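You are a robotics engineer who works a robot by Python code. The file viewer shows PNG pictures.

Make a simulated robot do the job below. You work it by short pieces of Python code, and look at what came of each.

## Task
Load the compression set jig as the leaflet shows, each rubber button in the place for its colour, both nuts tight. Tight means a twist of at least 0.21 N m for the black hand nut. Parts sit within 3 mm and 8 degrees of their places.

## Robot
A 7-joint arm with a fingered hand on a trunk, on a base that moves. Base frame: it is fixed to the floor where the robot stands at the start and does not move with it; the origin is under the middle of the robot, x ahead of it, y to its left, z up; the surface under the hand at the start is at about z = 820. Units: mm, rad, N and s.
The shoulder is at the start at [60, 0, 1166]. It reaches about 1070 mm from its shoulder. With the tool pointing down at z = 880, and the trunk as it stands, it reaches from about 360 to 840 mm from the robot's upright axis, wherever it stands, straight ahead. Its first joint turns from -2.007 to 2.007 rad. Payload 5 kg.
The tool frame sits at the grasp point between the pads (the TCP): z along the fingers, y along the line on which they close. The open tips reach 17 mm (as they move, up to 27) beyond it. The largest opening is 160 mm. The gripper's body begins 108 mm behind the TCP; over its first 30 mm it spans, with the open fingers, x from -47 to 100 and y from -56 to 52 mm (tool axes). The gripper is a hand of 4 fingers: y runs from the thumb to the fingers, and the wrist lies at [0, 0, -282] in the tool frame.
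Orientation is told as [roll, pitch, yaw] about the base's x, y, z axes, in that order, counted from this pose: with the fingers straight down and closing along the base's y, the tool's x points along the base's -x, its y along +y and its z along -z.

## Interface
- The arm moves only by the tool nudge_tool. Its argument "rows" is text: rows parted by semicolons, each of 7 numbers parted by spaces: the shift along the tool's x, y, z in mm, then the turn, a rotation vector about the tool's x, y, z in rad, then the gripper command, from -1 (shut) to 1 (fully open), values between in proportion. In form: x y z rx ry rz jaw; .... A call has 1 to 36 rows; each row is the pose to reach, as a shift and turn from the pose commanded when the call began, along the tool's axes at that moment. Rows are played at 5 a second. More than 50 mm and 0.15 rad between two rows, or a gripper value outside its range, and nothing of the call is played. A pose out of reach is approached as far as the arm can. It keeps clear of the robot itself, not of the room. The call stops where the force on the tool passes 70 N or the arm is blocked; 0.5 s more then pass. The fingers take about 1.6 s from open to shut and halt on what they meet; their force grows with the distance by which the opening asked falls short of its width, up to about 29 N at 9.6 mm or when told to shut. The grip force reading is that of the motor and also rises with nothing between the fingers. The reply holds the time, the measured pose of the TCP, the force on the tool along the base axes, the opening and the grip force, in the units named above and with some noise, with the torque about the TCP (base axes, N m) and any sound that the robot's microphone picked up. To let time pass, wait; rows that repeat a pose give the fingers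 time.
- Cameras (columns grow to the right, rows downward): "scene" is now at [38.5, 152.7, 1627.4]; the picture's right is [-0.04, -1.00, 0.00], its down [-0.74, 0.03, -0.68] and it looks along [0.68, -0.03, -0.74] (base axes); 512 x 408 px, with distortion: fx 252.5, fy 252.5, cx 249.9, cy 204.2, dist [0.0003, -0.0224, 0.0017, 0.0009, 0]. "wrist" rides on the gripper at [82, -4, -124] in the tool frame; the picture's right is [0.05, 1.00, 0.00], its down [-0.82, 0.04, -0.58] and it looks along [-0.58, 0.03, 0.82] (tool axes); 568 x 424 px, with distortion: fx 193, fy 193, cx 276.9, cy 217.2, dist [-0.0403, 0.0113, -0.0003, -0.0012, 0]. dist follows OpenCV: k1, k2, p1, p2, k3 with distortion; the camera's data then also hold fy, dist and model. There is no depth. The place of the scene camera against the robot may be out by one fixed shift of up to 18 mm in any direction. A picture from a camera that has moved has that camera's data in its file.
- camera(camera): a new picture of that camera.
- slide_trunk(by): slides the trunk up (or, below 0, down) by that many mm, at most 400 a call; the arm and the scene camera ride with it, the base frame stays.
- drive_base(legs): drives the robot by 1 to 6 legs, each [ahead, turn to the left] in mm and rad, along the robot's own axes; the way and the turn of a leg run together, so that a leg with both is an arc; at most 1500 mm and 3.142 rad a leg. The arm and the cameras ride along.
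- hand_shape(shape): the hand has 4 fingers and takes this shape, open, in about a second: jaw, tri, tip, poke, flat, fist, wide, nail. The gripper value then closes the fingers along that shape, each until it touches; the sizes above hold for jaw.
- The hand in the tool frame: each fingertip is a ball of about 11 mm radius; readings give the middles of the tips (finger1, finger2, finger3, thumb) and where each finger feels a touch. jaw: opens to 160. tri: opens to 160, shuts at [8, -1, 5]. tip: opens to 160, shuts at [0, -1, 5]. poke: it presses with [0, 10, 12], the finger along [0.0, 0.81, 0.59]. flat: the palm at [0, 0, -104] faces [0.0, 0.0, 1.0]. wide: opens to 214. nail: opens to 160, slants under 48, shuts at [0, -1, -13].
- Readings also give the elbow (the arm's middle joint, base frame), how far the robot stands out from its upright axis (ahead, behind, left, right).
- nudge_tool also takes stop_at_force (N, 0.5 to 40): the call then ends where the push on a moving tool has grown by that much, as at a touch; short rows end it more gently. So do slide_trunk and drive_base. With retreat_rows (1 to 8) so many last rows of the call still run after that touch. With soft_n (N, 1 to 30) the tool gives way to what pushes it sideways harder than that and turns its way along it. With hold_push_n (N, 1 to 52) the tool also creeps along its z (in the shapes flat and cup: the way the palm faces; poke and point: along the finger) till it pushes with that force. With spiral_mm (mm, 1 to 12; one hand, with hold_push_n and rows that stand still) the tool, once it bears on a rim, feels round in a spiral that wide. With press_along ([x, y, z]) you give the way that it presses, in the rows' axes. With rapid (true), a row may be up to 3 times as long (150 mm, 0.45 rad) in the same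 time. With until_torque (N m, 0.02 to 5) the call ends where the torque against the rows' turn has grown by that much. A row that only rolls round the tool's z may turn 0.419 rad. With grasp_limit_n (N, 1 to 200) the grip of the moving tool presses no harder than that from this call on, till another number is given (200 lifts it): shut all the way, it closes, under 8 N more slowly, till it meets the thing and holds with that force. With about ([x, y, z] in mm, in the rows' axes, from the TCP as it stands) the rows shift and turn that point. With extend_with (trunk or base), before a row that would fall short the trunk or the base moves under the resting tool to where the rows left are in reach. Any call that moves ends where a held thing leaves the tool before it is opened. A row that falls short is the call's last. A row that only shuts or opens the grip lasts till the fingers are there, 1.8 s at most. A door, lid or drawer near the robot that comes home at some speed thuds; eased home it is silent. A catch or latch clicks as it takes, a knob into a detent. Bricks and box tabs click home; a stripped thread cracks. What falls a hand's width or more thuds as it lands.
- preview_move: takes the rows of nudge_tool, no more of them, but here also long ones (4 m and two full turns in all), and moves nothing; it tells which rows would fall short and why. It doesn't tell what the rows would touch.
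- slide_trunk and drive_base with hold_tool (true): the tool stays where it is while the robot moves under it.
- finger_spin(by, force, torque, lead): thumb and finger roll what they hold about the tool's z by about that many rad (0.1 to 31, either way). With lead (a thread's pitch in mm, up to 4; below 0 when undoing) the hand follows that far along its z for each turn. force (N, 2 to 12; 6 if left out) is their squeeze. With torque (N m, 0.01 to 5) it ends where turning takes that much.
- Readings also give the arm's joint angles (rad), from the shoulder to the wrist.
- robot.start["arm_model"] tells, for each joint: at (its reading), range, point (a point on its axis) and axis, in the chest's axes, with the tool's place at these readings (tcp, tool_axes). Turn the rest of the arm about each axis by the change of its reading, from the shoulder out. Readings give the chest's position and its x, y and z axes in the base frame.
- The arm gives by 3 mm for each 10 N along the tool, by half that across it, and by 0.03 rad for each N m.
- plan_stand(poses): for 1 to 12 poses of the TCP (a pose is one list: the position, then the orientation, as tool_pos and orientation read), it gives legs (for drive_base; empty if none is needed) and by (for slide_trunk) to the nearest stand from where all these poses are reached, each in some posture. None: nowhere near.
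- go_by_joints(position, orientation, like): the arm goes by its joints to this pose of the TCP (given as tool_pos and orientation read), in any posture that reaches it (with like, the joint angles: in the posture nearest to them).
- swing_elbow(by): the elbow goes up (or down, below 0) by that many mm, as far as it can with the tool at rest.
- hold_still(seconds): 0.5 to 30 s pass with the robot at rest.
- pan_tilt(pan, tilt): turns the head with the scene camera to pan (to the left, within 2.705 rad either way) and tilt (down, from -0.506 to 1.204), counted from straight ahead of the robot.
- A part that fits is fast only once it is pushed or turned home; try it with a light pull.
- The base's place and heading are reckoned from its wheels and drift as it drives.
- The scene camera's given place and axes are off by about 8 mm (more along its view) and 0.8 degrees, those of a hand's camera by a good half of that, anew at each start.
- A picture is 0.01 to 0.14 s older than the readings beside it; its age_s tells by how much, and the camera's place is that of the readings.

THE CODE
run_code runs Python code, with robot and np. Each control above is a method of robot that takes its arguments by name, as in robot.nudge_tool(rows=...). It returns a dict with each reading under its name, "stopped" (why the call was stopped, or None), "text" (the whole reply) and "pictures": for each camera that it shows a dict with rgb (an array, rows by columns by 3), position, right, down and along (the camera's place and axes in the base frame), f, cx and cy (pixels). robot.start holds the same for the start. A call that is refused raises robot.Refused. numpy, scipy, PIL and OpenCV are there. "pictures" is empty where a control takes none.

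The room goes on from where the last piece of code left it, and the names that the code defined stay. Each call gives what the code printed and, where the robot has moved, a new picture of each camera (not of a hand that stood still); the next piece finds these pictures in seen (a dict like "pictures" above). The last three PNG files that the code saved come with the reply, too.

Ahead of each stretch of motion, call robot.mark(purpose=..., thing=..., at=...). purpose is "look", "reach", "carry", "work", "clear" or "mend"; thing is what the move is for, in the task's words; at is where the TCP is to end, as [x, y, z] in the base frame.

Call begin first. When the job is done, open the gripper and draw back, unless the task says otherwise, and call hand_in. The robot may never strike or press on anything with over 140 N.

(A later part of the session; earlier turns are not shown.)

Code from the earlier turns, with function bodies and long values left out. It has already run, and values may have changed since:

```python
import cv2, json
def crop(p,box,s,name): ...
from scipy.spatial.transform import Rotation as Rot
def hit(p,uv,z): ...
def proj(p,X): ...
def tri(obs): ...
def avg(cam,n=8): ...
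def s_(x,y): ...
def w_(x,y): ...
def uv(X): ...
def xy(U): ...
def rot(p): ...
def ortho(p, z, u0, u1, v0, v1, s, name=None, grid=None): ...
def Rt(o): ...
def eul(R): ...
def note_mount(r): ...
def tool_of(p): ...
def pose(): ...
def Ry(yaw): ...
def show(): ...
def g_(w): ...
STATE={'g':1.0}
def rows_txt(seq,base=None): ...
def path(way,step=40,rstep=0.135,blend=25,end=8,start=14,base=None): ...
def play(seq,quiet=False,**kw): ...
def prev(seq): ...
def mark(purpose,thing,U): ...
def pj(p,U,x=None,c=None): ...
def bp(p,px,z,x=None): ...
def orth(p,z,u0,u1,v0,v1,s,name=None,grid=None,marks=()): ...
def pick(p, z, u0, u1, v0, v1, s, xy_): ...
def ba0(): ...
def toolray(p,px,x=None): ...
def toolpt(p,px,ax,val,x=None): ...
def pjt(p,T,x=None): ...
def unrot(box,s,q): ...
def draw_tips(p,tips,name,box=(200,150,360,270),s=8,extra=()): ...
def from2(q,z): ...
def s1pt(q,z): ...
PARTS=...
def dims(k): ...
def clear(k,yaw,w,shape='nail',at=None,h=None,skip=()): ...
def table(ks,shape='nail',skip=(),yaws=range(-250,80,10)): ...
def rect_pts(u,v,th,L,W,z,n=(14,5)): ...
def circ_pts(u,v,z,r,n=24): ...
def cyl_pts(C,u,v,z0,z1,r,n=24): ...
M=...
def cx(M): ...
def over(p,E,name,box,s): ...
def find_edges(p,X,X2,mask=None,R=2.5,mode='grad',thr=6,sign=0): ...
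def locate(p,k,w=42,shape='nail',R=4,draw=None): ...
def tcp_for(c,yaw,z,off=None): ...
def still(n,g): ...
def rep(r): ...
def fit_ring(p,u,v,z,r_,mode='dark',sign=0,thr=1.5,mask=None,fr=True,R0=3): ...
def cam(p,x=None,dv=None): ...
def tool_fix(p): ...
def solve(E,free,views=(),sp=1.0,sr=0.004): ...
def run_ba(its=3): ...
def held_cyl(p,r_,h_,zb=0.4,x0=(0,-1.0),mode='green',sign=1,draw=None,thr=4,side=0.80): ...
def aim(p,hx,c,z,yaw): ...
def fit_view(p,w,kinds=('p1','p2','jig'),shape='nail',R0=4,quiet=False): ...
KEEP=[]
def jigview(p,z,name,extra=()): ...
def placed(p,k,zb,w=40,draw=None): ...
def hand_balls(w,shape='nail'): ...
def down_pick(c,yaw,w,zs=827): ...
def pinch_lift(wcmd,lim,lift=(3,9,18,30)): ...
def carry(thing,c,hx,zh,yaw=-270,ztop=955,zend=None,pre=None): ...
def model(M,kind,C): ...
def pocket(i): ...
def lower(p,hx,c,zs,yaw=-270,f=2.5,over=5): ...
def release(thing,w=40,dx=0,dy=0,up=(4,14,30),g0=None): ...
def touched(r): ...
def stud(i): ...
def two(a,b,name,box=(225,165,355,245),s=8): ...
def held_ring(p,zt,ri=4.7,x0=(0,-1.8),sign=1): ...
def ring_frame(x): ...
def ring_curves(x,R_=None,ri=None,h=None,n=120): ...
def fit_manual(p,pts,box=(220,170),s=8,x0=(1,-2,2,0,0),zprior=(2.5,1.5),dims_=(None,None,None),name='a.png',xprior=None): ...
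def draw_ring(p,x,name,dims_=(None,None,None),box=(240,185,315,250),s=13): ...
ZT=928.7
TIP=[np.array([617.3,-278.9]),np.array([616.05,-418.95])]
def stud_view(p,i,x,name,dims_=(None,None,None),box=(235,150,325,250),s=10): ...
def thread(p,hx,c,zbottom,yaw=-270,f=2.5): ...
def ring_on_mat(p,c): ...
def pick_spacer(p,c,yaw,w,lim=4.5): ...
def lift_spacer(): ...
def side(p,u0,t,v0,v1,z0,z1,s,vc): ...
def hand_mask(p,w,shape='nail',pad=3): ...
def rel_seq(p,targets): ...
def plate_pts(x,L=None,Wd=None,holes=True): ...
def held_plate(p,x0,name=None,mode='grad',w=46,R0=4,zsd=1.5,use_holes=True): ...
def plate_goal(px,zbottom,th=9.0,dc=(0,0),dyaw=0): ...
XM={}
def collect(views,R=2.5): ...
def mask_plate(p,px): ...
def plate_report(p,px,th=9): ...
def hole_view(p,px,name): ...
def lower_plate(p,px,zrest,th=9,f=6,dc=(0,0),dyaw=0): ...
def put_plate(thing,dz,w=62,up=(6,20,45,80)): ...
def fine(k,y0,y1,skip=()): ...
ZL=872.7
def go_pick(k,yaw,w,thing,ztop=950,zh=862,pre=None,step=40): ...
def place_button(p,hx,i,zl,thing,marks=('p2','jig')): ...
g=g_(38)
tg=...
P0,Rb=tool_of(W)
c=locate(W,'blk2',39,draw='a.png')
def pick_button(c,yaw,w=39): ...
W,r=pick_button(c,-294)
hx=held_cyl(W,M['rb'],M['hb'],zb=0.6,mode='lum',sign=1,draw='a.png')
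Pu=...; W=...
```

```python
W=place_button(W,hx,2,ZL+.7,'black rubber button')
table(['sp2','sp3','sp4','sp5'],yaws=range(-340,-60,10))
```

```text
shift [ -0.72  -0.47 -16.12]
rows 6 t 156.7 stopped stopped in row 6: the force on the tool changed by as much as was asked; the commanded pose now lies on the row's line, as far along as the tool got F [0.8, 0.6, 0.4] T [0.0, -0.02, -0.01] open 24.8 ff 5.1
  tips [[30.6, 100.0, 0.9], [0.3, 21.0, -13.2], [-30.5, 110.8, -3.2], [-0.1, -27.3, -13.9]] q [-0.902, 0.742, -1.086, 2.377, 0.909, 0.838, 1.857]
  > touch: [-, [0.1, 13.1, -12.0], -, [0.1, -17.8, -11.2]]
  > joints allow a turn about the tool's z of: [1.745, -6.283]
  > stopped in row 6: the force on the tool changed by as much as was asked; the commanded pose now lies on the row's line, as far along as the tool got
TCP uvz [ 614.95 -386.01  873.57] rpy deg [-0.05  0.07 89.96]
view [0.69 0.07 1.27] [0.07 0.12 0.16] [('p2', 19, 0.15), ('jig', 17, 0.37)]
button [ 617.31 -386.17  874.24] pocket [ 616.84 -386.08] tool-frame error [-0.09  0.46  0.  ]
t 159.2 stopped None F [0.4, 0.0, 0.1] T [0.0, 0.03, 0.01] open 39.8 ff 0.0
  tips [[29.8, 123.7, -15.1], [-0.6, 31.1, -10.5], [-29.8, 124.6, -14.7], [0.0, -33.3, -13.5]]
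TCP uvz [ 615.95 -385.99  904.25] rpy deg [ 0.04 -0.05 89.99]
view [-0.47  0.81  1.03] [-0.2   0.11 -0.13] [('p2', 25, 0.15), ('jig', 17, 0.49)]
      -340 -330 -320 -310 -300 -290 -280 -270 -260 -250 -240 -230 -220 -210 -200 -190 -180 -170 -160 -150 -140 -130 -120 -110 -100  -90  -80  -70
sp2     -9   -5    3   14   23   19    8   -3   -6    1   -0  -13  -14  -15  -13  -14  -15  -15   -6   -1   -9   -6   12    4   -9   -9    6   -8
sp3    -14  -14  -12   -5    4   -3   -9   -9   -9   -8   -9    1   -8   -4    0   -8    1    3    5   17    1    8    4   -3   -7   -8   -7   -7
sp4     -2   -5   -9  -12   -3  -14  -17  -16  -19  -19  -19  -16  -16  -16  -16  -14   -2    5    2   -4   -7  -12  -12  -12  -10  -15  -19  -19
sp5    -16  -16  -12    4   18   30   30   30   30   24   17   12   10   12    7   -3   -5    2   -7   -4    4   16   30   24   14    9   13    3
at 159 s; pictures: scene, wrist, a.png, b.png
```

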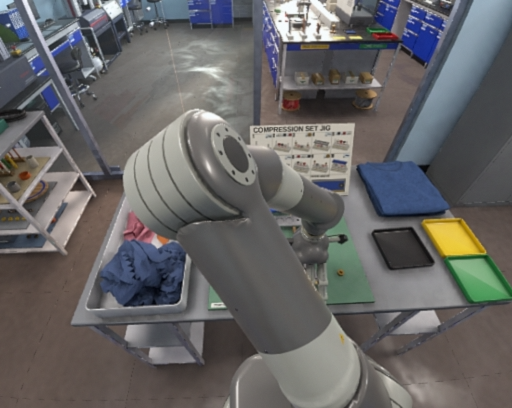

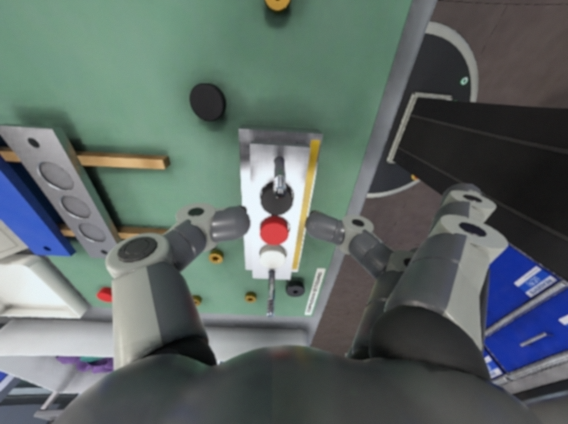

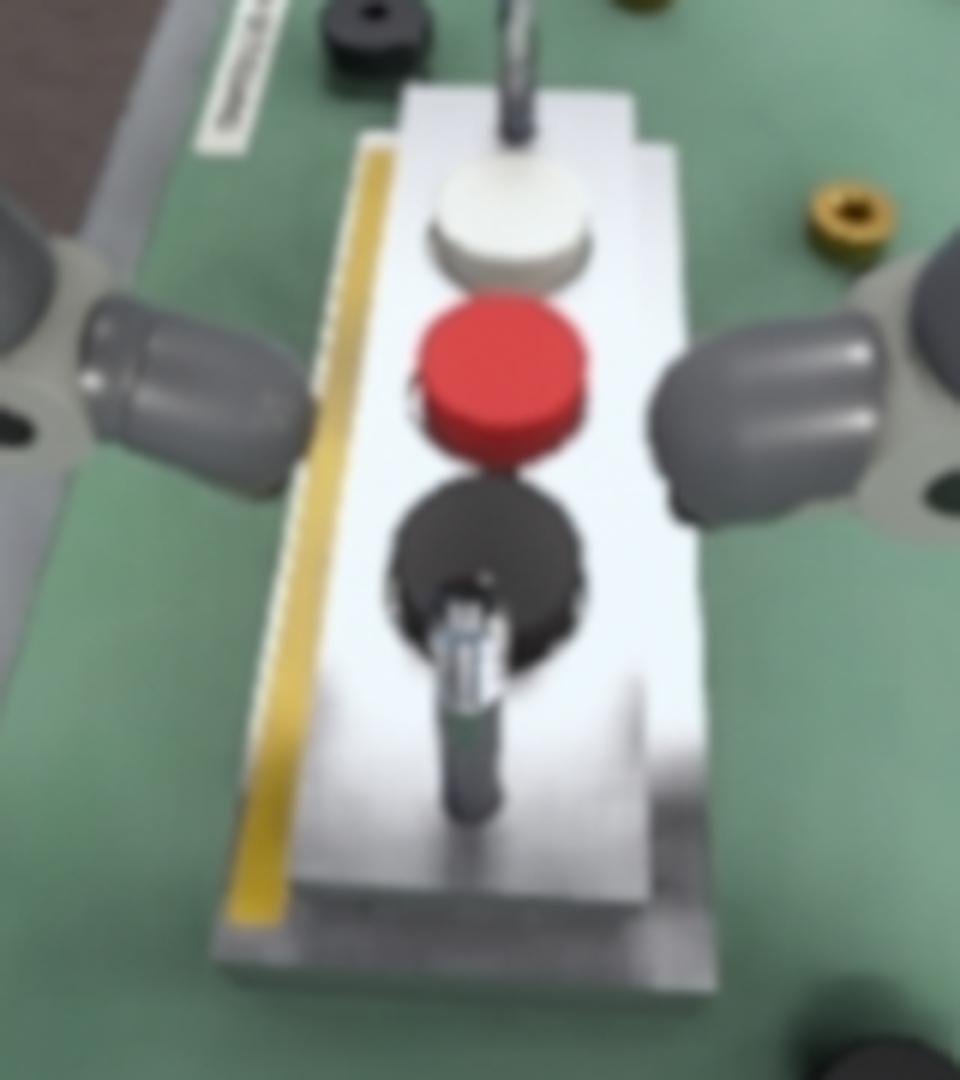

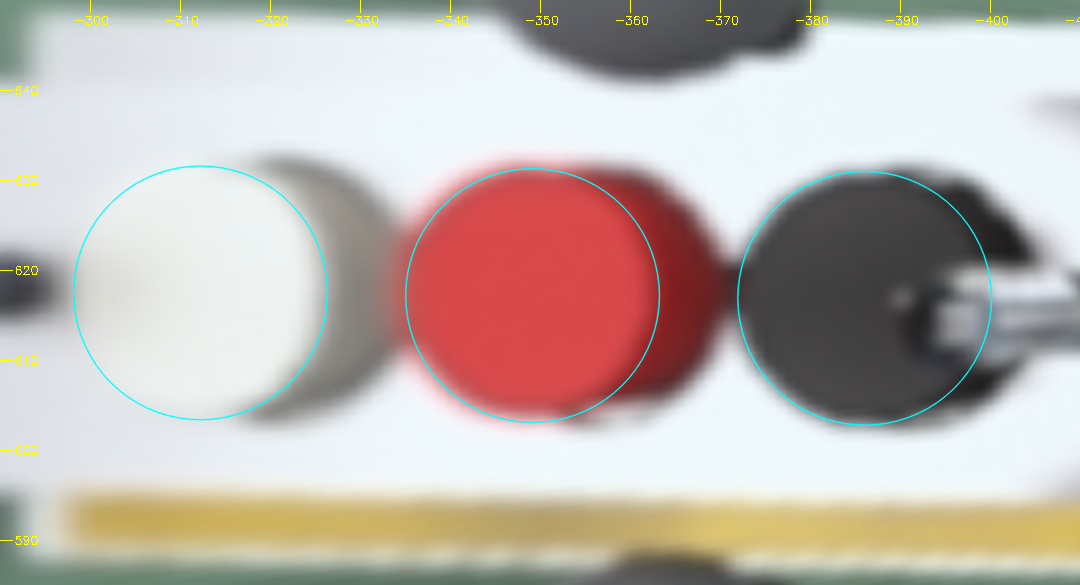

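```python
W=go_pick('sp5',-270,31,'brass spacer',zh=858,ztop=945)
c=locate(W,'sp5',31,draw='a.png');c2=ring_on_mat(W,c)
```

```text
rows 9 t 161.3 stopped None F [-0.3, 0.3, 0.0] T [-0.04, 0.0, 0.03] open 31.9 ff 0.1
  tips [[30.4, 119.1, -10.0], [-0.7, 25.6, -11.5], [-29.8, 124.6, -14.7], [0.1, -27.8, -14.2]] q [-0.436, 0.789, -0.977, 2.253, 0.89, 0.834, 1.559]
  > joints allow a turn about the tool's z of: [2.094, -6.283]
TCP uvz [ 621.54 -526.61  857.86] rpy deg [-0.08  0.   89.98]
sp5 at 623.2 -527.1 was [623.5, -525.5] n 16 rms 0.81
hole (array([ 623.37, -527.59,    4.53]), 36, 0.17)
at 161 s; pictures: scene, wrist, a.png
```

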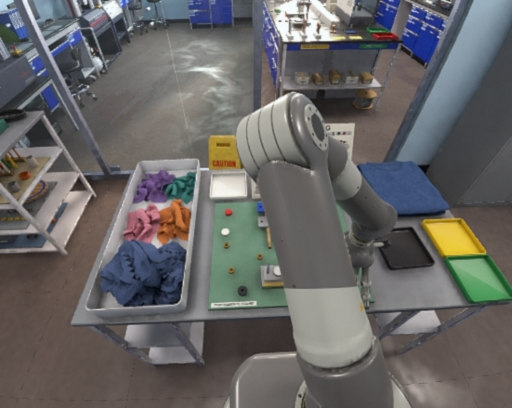

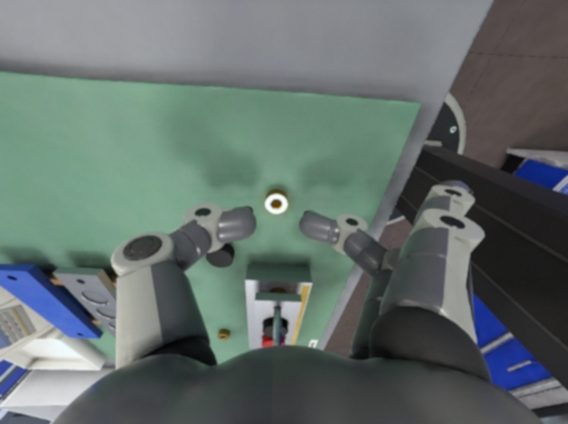

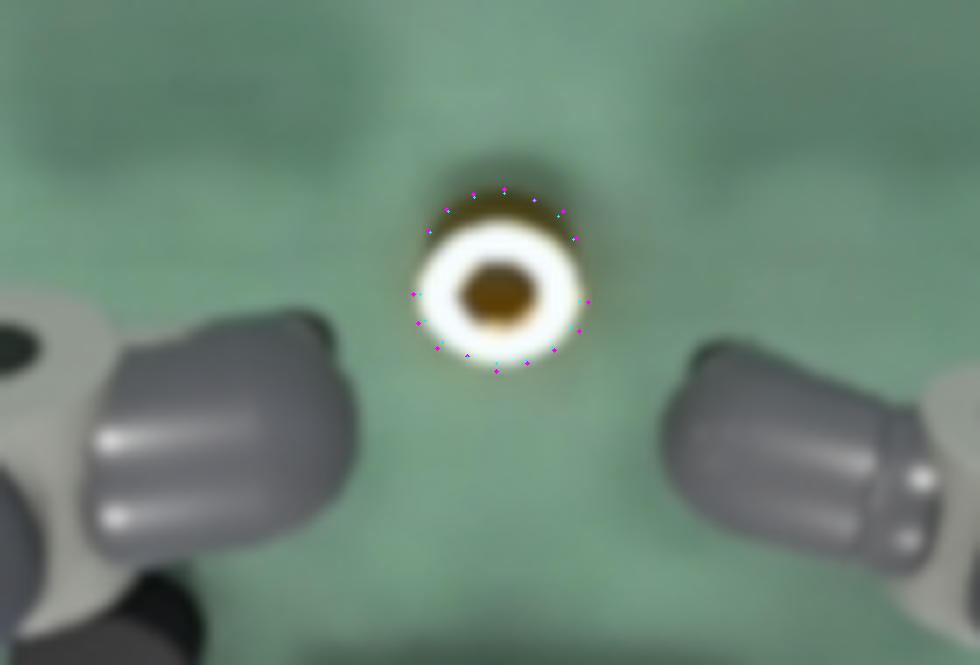

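```python
r,Wq=pick_spacer(W,(c+c2)/2,-270,30)
draw_ring(Wq,[0,-1.8,4,0,0],'a.png')
if 11<r['opening']<17:
    mark('carry','brass spacer',(614,-419,880))
    W=lift_spacer()
    draw_ring(W,[0.3,-1.8,5.3,0,0],'b.png')
```

```text
rows 6 t 163.9 stopped None F [-0.9, 0.1, 3.5] T [0.0, -0.05, -0.03] open 13.0 ff 4.6
  tips [[29.8, 115.5, -8.9], [0.0, 15.2, -11.5], [-29.4, 117.9, -8.8], [-0.1, -20.1, -14.9]] q [-0.396, 0.827, -0.922, 2.248, 0.97, 0.799, 1.517]
  > touch: [-, [0.8, 8.0, -5.6], -, [0.6, -10.8, -5.7]]
  > joints allow a turn about the tool's z of: [1.745, -6.283]
TCP uvz [ 620.61 -525.23  837.08] rpy deg [-0.21  0.06 89.97]
t 166.0 stopped None F [0.1, -0.5, -1.1] T [-0.01, 0.02, 0.04] open 10.2 ff 5.3
  tips [[30.2, 104.2, -0.3], [0.7, 14.5, -11.1], [-30.0, 103.1, -1.0], [-0.1, -20.1, -14.9]]
  > touch: [-, [0.8, 6.7, -3.2], -, [-0.3, -12.2, -1.7]]
TCP uvz [ 620.22 -525.66  861.91] rpy deg [-0.27  0.03 90.06]
at 166 s; pictures: scene, wrist, a.png, b.png
```

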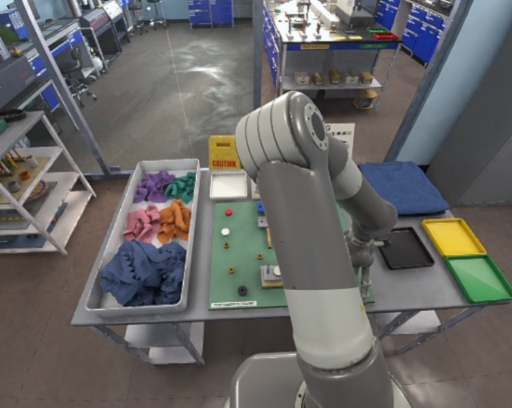

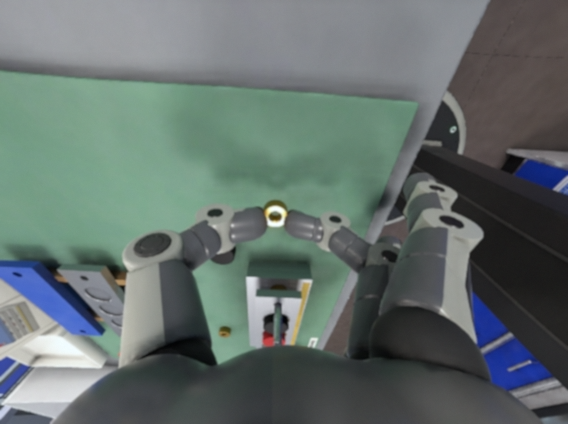

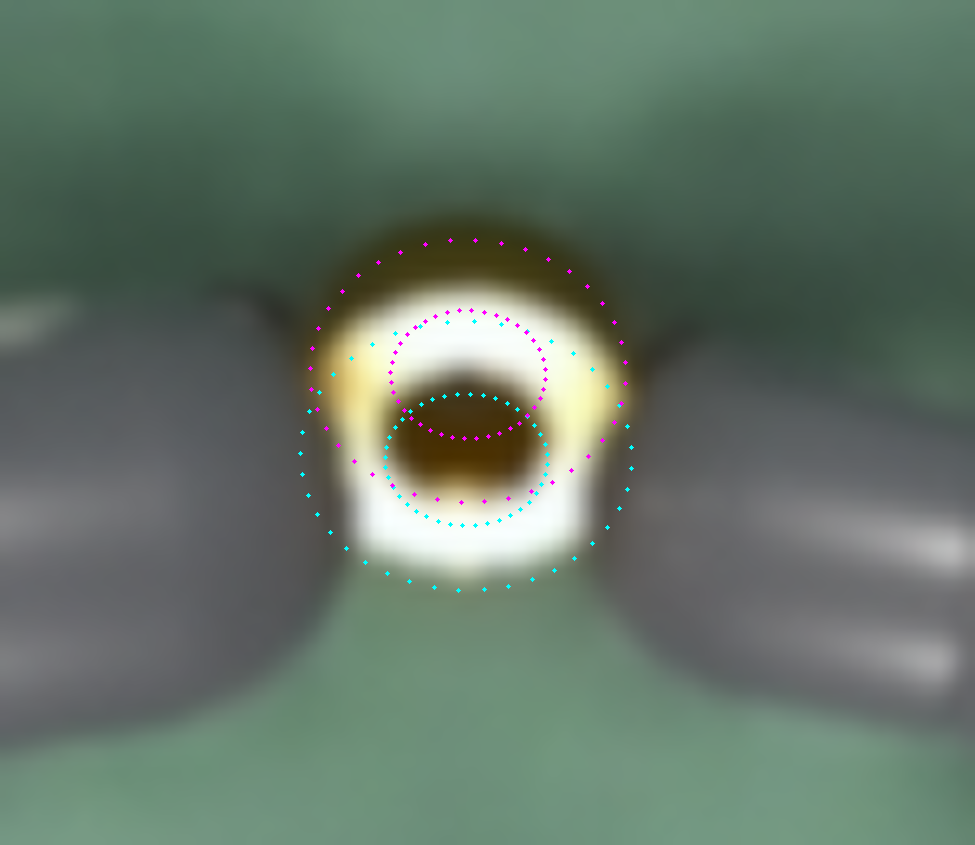

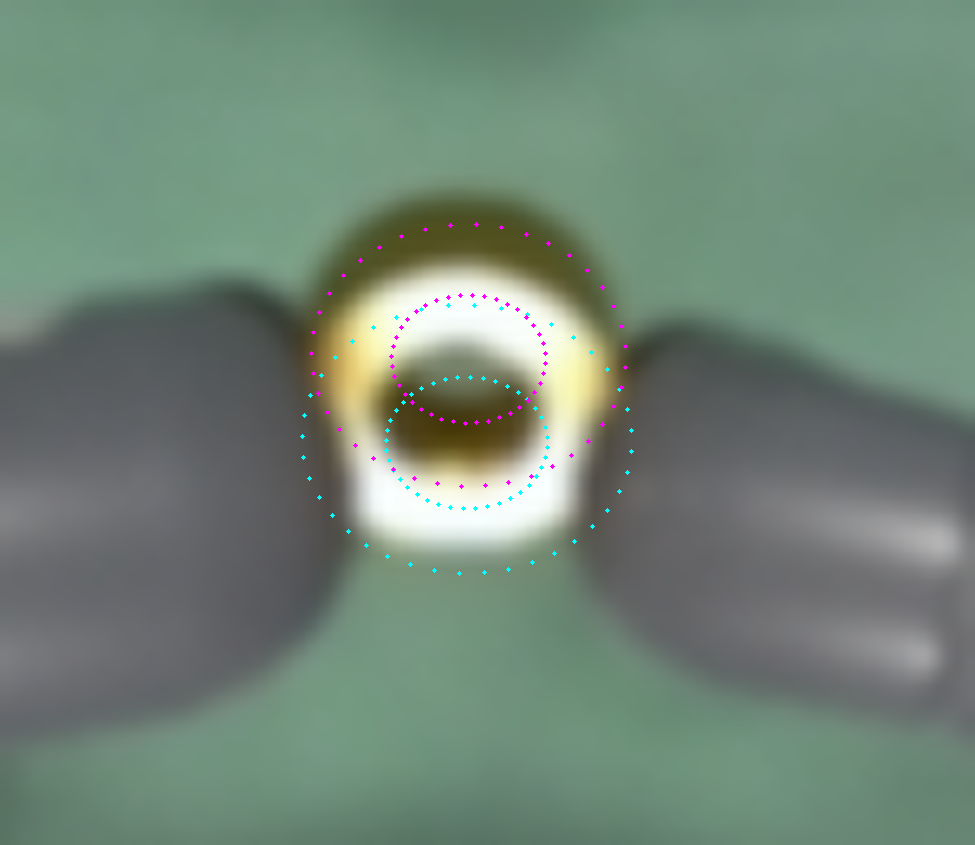

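```python
PARTS.pop('sp5')
hx=np.array([1.1,-2.3,7.2])
W=carry('brass spacer',TIP[1],hx,ZT+hx[2]+9,ztop=955,zend=880)
fit_view(W,14,('p2','jig','blk1'),R0=4)
Pu,Ru=tool_fix(W);print('spacer',Pu+Ru@hx,'tip',TIP[1])
stud_view(W,1,[*hx,0,0],'a.png')
```

```text
rows 7 t 167.9 stopped None F [-1.1, 0.5, -0.4] T [-0.02, 0.0, 0.01] open 9.5 ff 5.0
  tips [[30.0, 102.9, -0.4], [-0.1, 14.2, -10.8], [-30.0, 103.1, -1.0], [-0.1, -20.1, -14.9]] q [-0.979, 0.623, -1.309, 2.353, 0.621, 0.963, 1.922]
  > touch: [-, [0.8, 6.7, -3.4], -, [0.2, -12.4, -2.1]]
  > joints allow a turn about the tool's z of: [2.269, -6.283]
TCP uvz [ 613.01 -418.63  944.62] rpy deg [ 0.12 -0.17 89.88]
view [1.47 0.66 1.24] [-0.26  0.12 -0.02] [('p2', 26, 0.19), ('jig', 14, 0.23), ('blk1', 17, 0.42)]
spacer [ 616.75 -419.09  938.65] tip [ 616.2 -419. ]
at 168 s; pictures: scene, wrist, a.png
```

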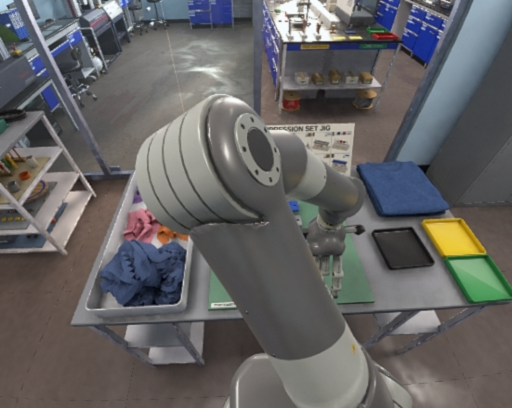

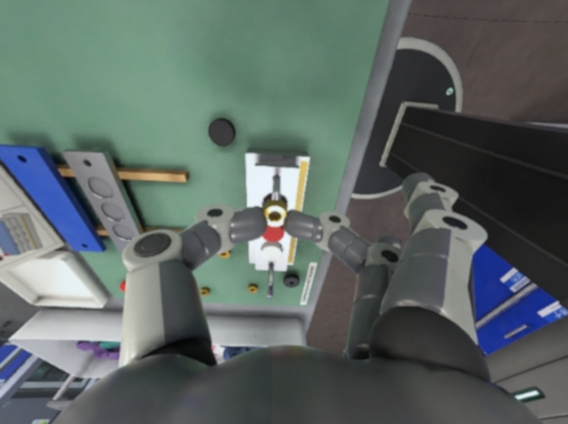

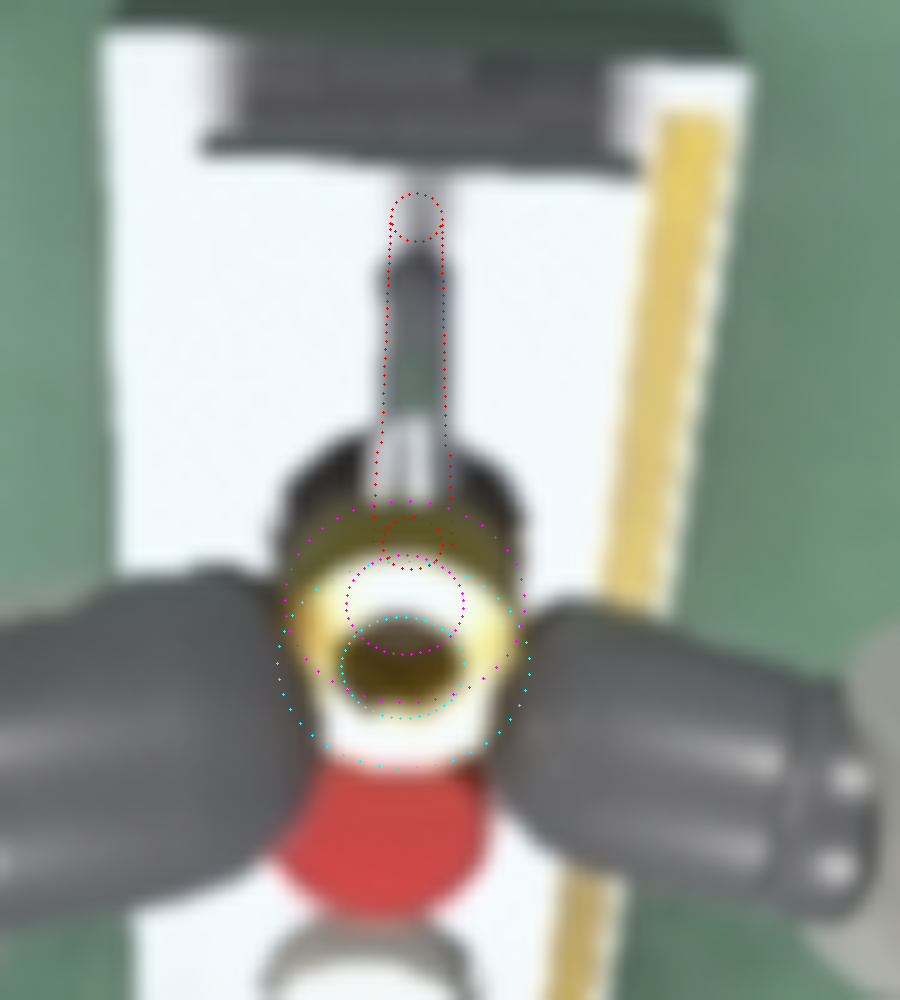

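```python
hx=np.array([1.1,-2.6,7.2])
def put_spacer(p,hx,i,zl,marks=('p2','jig')):
    q=thread(p,hx,TIP[i],zl,f=3.5)
    fit_view(q,14,marks,R0=4)
    Pu,Ru=tool_fix(q);b=Pu+Ru@hx;print('spacer',b,'tip',TIP[i])
    q2=q
    if b[2]<zl+7: q2=release('brass spacer',w=30,up=(5,18,40,945-Pu[2]))
    two(q,q2,'a.png',box=(225,150,355,290),s=5);return q2
W=put_spacer(W,hx,1,ZL+.7)
```

```text
shift [ -0.88   0.07 -65.26]
rows 18 t 171.7 stopped stopped in row 17: the force on the tool changed by as much as was asked; the commanded pose now lies on the row's line, as far along as the tool got F [-0.9, -0.5, 1.5] T [0.03, 0.0, 0.01] open 10.9 ff 4.0
  tips [[30.0, 102.9, -0.4], [-0.6, 15.1, -11.7], [-30.0, 103.1, -1.0], [-0.1, -20.1, -14.9]] q [-0.819, 0.723, -1.094, 2.367, 0.866, 0.841, 1.799]
  > touch: [-, [2.0, 8.0, -2.5], -, [0.0, -12.5, -2.7]]
  > joints allow a turn about the tool's z of: [1.92, -6.283]
  > stopped in row 17: the force on the tool changed by as much as was asked; the commanded pose now lies on the row's line, as far along as the tool got
TCP uvz [ 613.95 -417.72  880.31] rpy deg [ 0.22  0.06 90.27]
view [ 0.74 -0.54  0.89] [-0.07 -0.13  0.06] [('p2', 25, 0.21), ('jig', 17, 0.47)]
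spacer [ 617.29 -419.37  874.  ] tip [ 616.2 -419. ]
t 174.2 stopped None F [0.4, 0.0, -0.1] T [0.01, -0.01, -0.01] open 30.1 ff 0.1
  tips [[29.7, 121.2, -10.6], [-0.2, 25.8, -12.5], [-29.5, 125.3, -15.5], [-0.1, -28.1, -14.1]]
TCP uvz [ 612.86 -417.96  945.63] rpy deg [ 0.09  0.11 90.13]
at 174 s; pictures: scene, wrist, a.png
```

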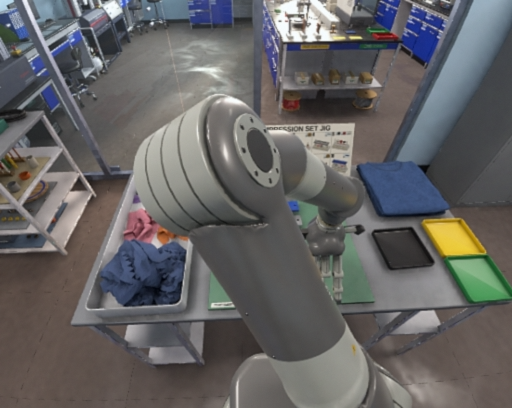

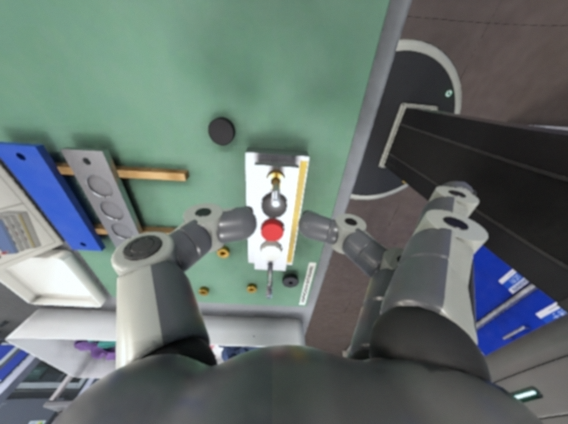

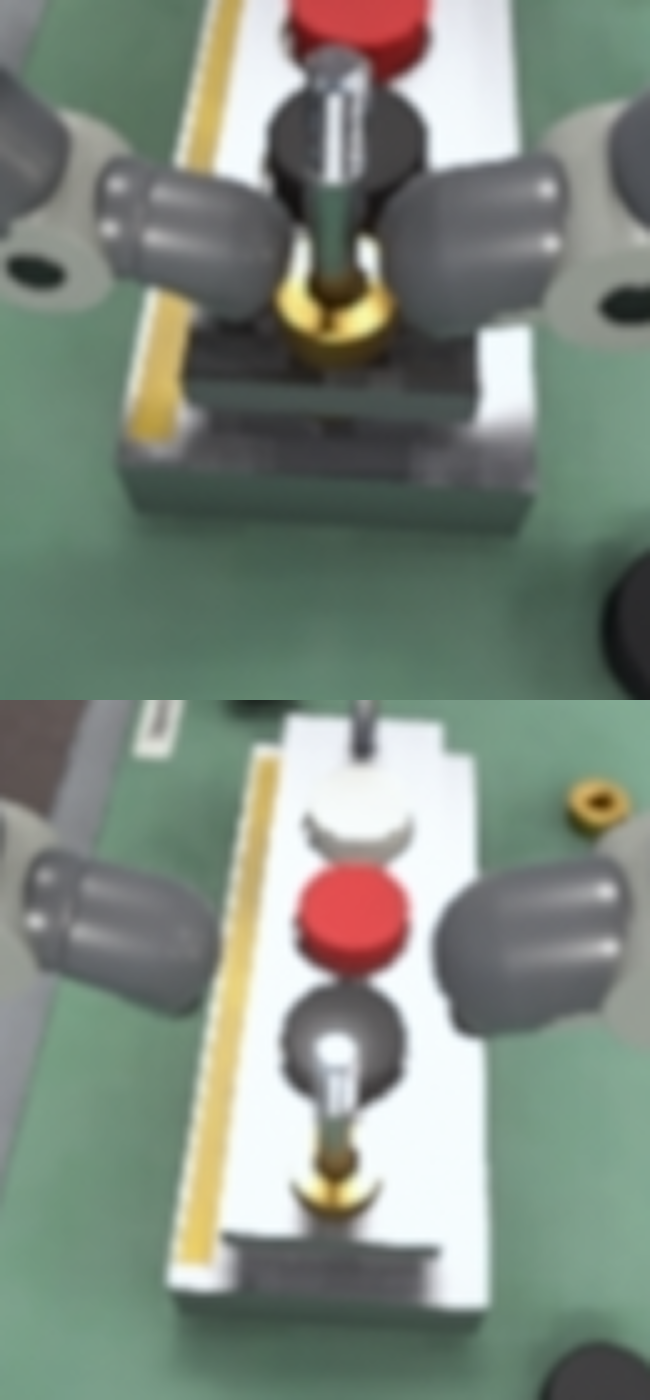

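```python
PARTS['sp2']=[652.5,-163.3]
fine('sp2',-296,-276)
t=tcp_for(PARTS['sp2'],-287,858);prev(path([((t[0],t[1],948),Ry(-287),None),(t,Ry(-287),None)]))
W=go_pick('sp2',-287,31,'brass spacer',zh=858,ztop=948)
c=locate(W,'sp2',31,draw='a.png');c2=ring_on_mat(W,c);print(STATE['r']['elbow'])
```

```text
sp2 [(-296, 21, 'stud'), (-293, 19, 'stud'), (-290, 19, 'stud'), (-287, 18, 'nutA'), (-284, 14, 'nutA'), (-281, 10, 'nutA'), (-278, 6, 'nutA')]
every row is in reach
fingertips at the last pose, as now bent (base frame): [[537.0, 123.0, 868.0], [623.0, 173.0, 869.0], [520.0, 181.0, 872.0], [676.0, 185.0, 871.0]]
rows 11 t 176.9 stopped None F [0.5, -0.4, 0.0] T [-0.01, -0.01, -0.01] open 30.0 ff 0.1
  tips [[29.6, 124.1, -15.0], [-0.2, 25.8, -12.5], [-29.5, 125.3, -15.5], [-0.1, -28.1, -14.1]] q [-1.398, 1.023, -1.148, 2.136, 0.955, 1.121, 2.604]
  > joints allow a turn about the tool's z of: [0.873, -6.283]
TCP uvz [ 652.61 -161.58  856.83] rpy deg [-0.09 -0.12 73.22]
sp2 at 651.3 -161.1 was [652.5, -163.3] n 16 rms 0.78
hole (array([ 651.29, -161.9 ,    4.41]), 36, 0.24)
[316.1, 146.2, 1353.8]
at 177 s; pictures: scene, wrist, a.png
```

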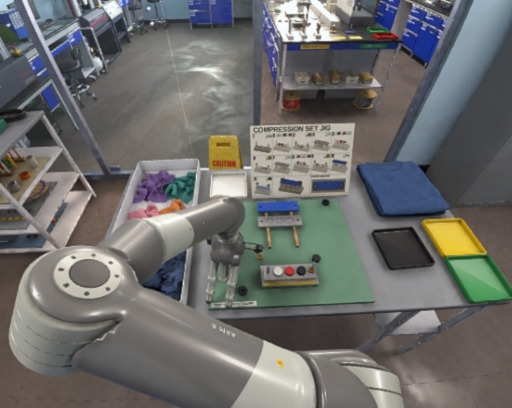

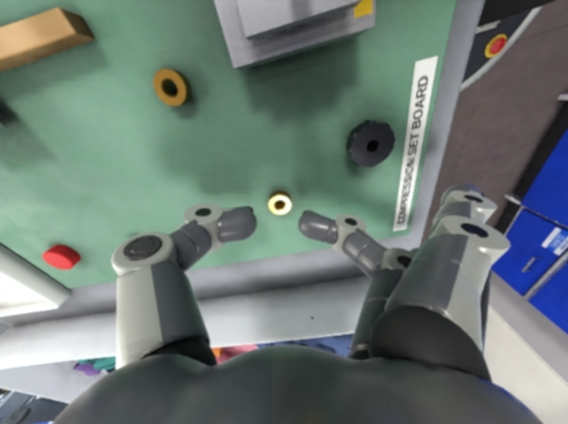

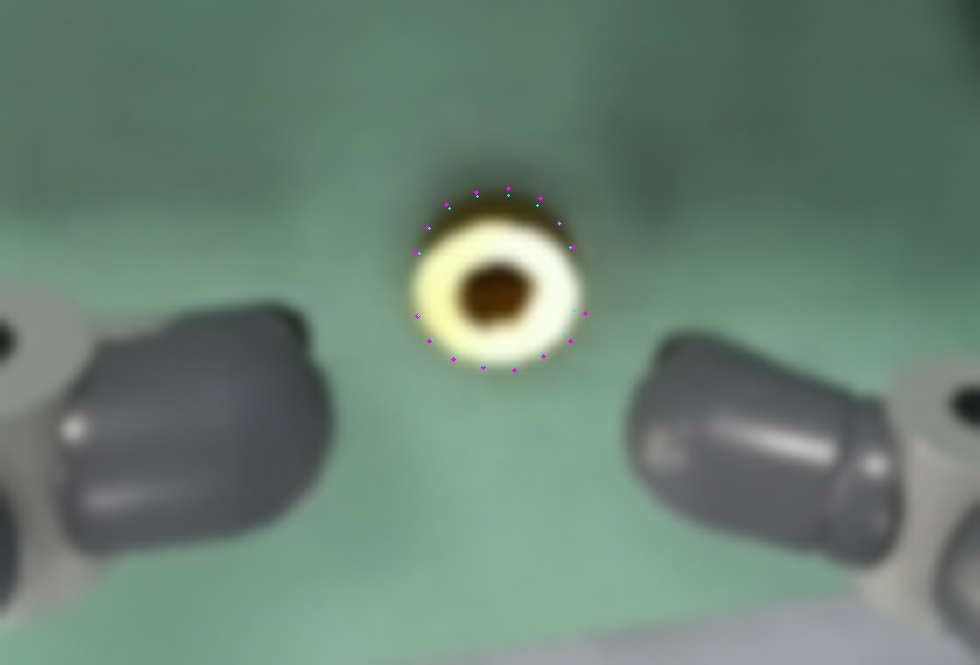

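```python
def pick_spacer(p,c,yaw,w,lim=4.5,zg=834.2):
    P=uv(tool_of(p)[0]);t=tcp_for(c,yaw,zg,(0,-1.8,0));R=Ry(yaw)
    seq=[(xy(np.array([t[0],t[1],z])),R,g_(w)) for z in(P[2]-5,P[2]-13,t[2]+4,t[2]+1,t[2])]
    seq+=[(xy(t),R,-1)]
    r=play(seq,grasp_limit_n=lim)
    q=avg('wrist',4);KEEP.append(q)
    return r,q
r,Wq=pick_spacer(W,(c+c2)/2,-287,30)
draw_ring(Wq,[0,-1.8,4,0,0],'a.png')
if 11<r['opening']<17:
    mark('carry','brass spacer',(615,-279,880))
    W=lift_spacer()
    draw_ring(W,[0.3,-1.8,5.3,0,0],'b.png')
```

```text
rows 6 t 179.5 stopped None F [-0.7, -0.3, 2.8] T [-0.03, 0.08, 0.02] open 13.5 ff 4.3
  tips [[30.5, 116.0, -6.7], [0.5, 16.2, -12.0], [-30.6, 116.4, -7.0], [-0.5, -20.9, -14.4]] q [-1.382, 1.056, -1.107, 2.138, 1.019, 1.093, 2.581]
  > touch: [[29.9, 116.0, 2.7], [-0.3, 7.6, -6.5], [-29.7, 115.6, 2.5], [-2.4, -12.3, -7.2]]
  > joints allow a turn about the tool's z of: [0.524, -6.283]
TCP uvz [ 648.78 -161.37  835.01] rpy deg [-0.11 -0.1  73.14]
t 181.6 stopped None F [-0.5, 0.0, -0.3] T [-0.05, 0.02, -0.02] open 10.9 ff 3.0
  tips [[29.7, 109.2, -3.1], [0.2, 14.7, -10.5], [-29.7, 108.2, -2.6], [-0.3, -20.2, -14.7]]
  > touch: [-, [0.5, 8.6, -2.8], -, [-2.5, -11.9, -2.1]]
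TCP uvz [ 647.37 -162.46  860.69] rpy deg [ 0.11  0.13 72.74]
at 182 s; pictures: scene, wrist, a.png, b.png
```

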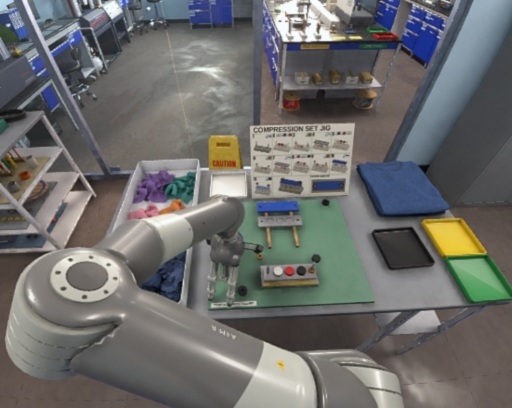

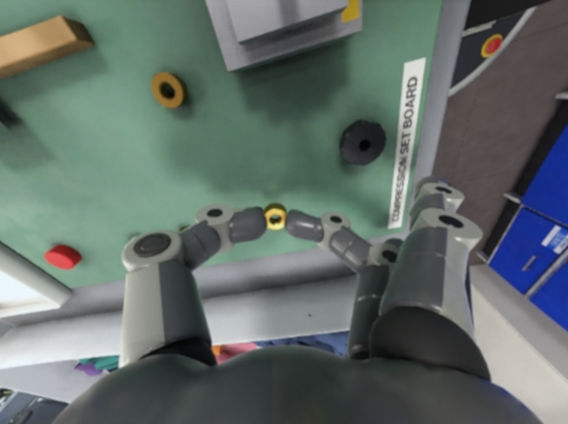

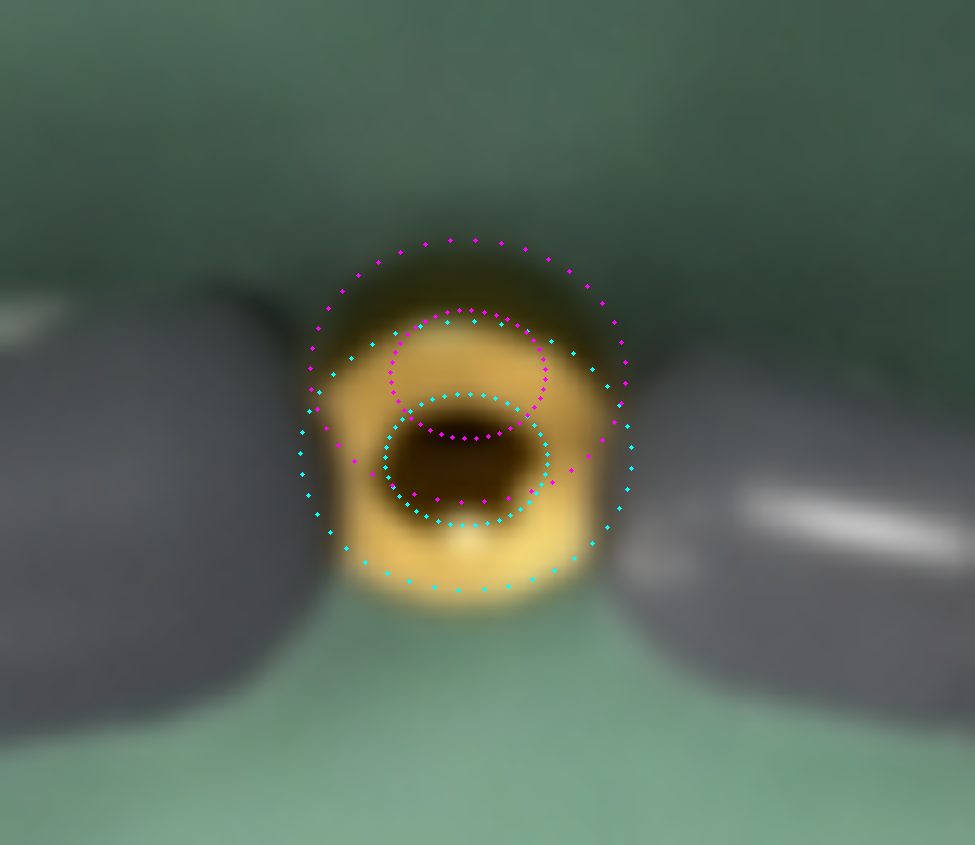

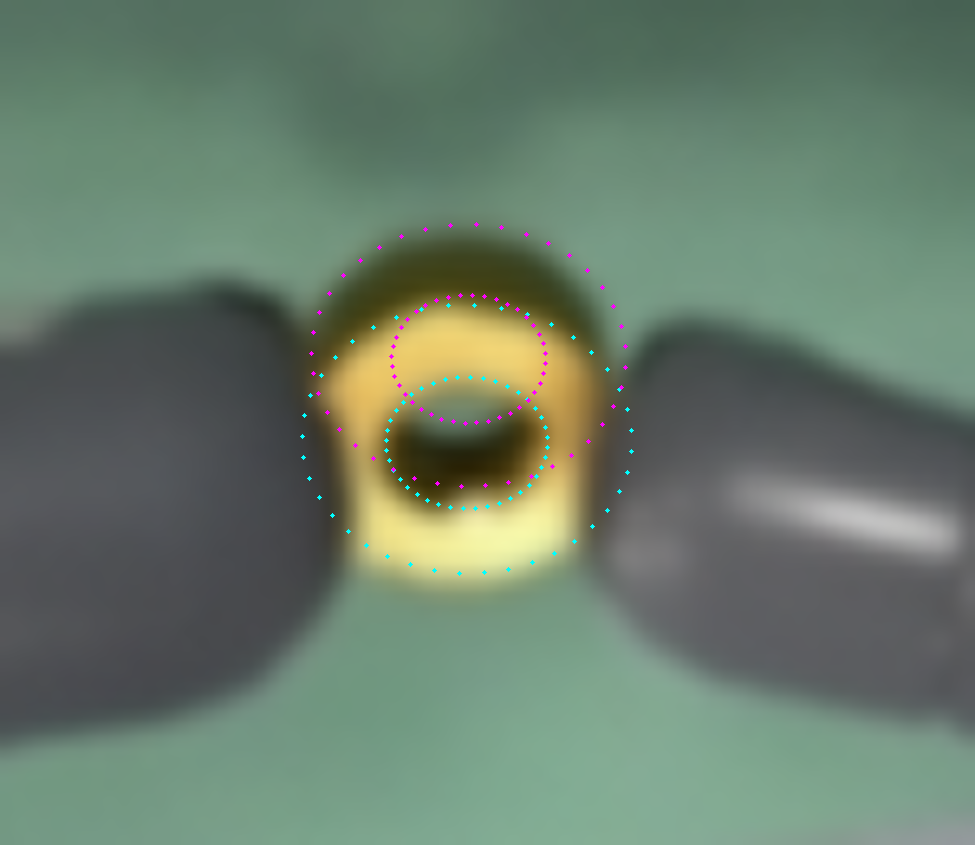

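```python
PARTS.pop('sp2')
hx=np.array([-0.4,-2.2,5.6])
W=carry('brass spacer',TIP[0],hx,ZT+hx[2]+9,ztop=955,zend=880)
fit_view(W,14,('p2','jig','redL'),R0=4)
Pu,Ru=tool_fix(W);print('spacer',Pu+Ru@hx,'tip',TIP[0])
stud_view(W,0,[*hx,0,0],'a.png')
```

```text
rows 8 t 183.5 stopped None F [0.0, -0.7, -0.6] T [0.0, -0.01, -0.01] open 10.8 ff 5.1
  tips [[29.6, 103.6, 0.2], [0.7, 14.1, -12.3], [-30.2, 103.2, 0.4], [-0.5, -21.5, -13.9]] q [-1.375, 0.698, -1.346, 2.34, 0.67, 1.025, 2.227]
  > touch: [-, [0.6, 7.6, -3.1], -, [-3.1, -11.0, -2.1]]
  > joints allow a turn about the tool's z of: [1.745, -6.283]
TCP uvz [ 615.68 -278.31  944.06] rpy deg [-0.05  0.15 90.3 ]
view [ 1.55 -2.23 -1.  ] [ 0.15 -0.17  0.08] [('p2', 25, 0.16), ('jig', 16, 0.54), ('redL', 21, 0.27)]
spacer [ 619.45 -280.13  937.46] tip [ 617.55 -279.3 ]
at 184 s; pictures: scene, wrist, a.png
```

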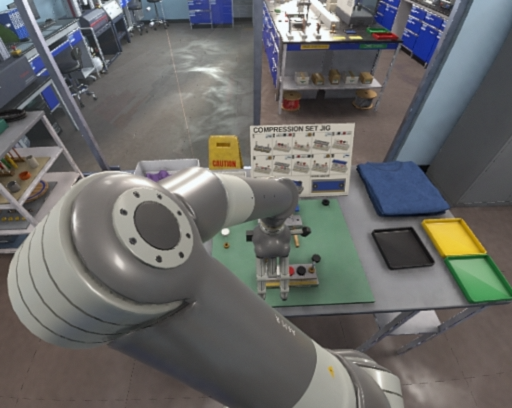

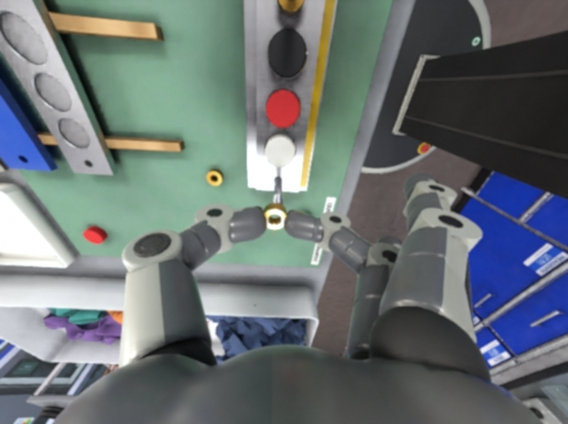

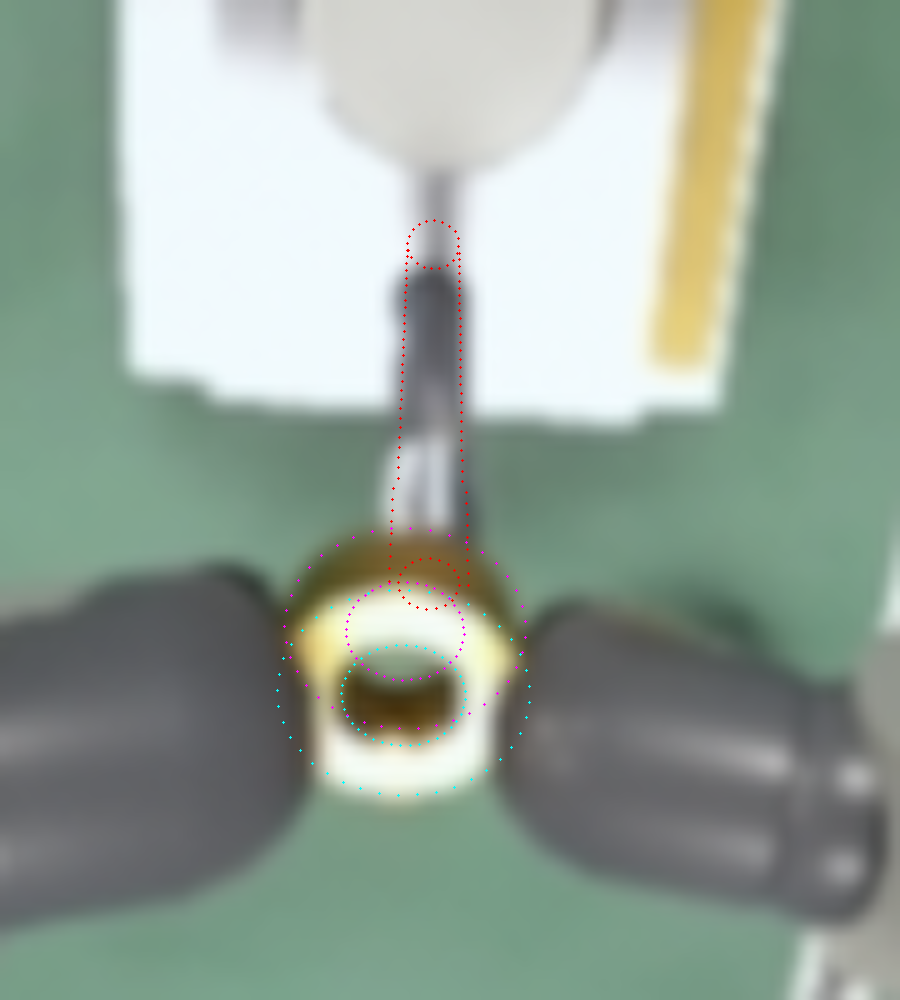

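```python
STACK=[873.4]
def mask_stack(p):
    m=XM.get(id(p),np.zeros((424,568),np.uint8)).copy()
    for z in STACK:
        X=np.vstack([rect_pts(M['ju'],M['jv']-.2,M['jt'],M['Lp']+8,M['Wp']+5,zz,n=(14,5))[0] for zz in(z,z-9)])
        cs=np.array([[M['ju']+a*(M['Wp']+5)/2,M['jv']+b*(M['Lp']+8)/2,zz] for a in(1,-1) for b in(1,-1) for zz in(z,z-9)])
        q=pj(p,np.vstack([X,cs]));q=q[np.all(np.abs(q)<1500,1)]
        cv2.fillConvexPoly(m,cv2.convexHull(q.astype(np.int32)),1)
    XM[id(p)]=m
_fv=fit_view
def fit_view(p,w,kinds=('p2','jig'),shape='nail',R0=4,quiet=False):
    mask_stack(p);return _fv(p,w,kinds,shape,R0,quiet)
M['sp4u'],M['sp4v']=699.24,-262.32
E=fit_view(W,14,('p2','jig','redL','sp4'),R0=3)
Pu,Ru=tool_fix(W);print('spacer',Pu+Ru@hx,'tip',TIP[0])
print('hole rim px (crop)',(pj(W,[617.55,-279.3-4.25,873.4])[0]-[235,150]+.5)*10,'plate end',(pj(W,[617.8,-349.2+83.2,873.4])[0]-[235,150]+.5)*10)
over(W,E,'a.png',(0,0,360,260),3.6)
```

```text
view [ 1.81 -1.81 -0.2 ] [0.15 0.   0.  ] [('p2', 25, 0.14), ('jig', 12, 0.31), ('redL', 21, 0.29), ('sp4', 9, 0.84)]
spacer [ 619.68 -279.71  938.26] tip [ 617.55 -279.3 ]
hole rim px (crop) [435.4 269.4] plate end [423.99 414.39]
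at 184 s; pictures: a.png
```

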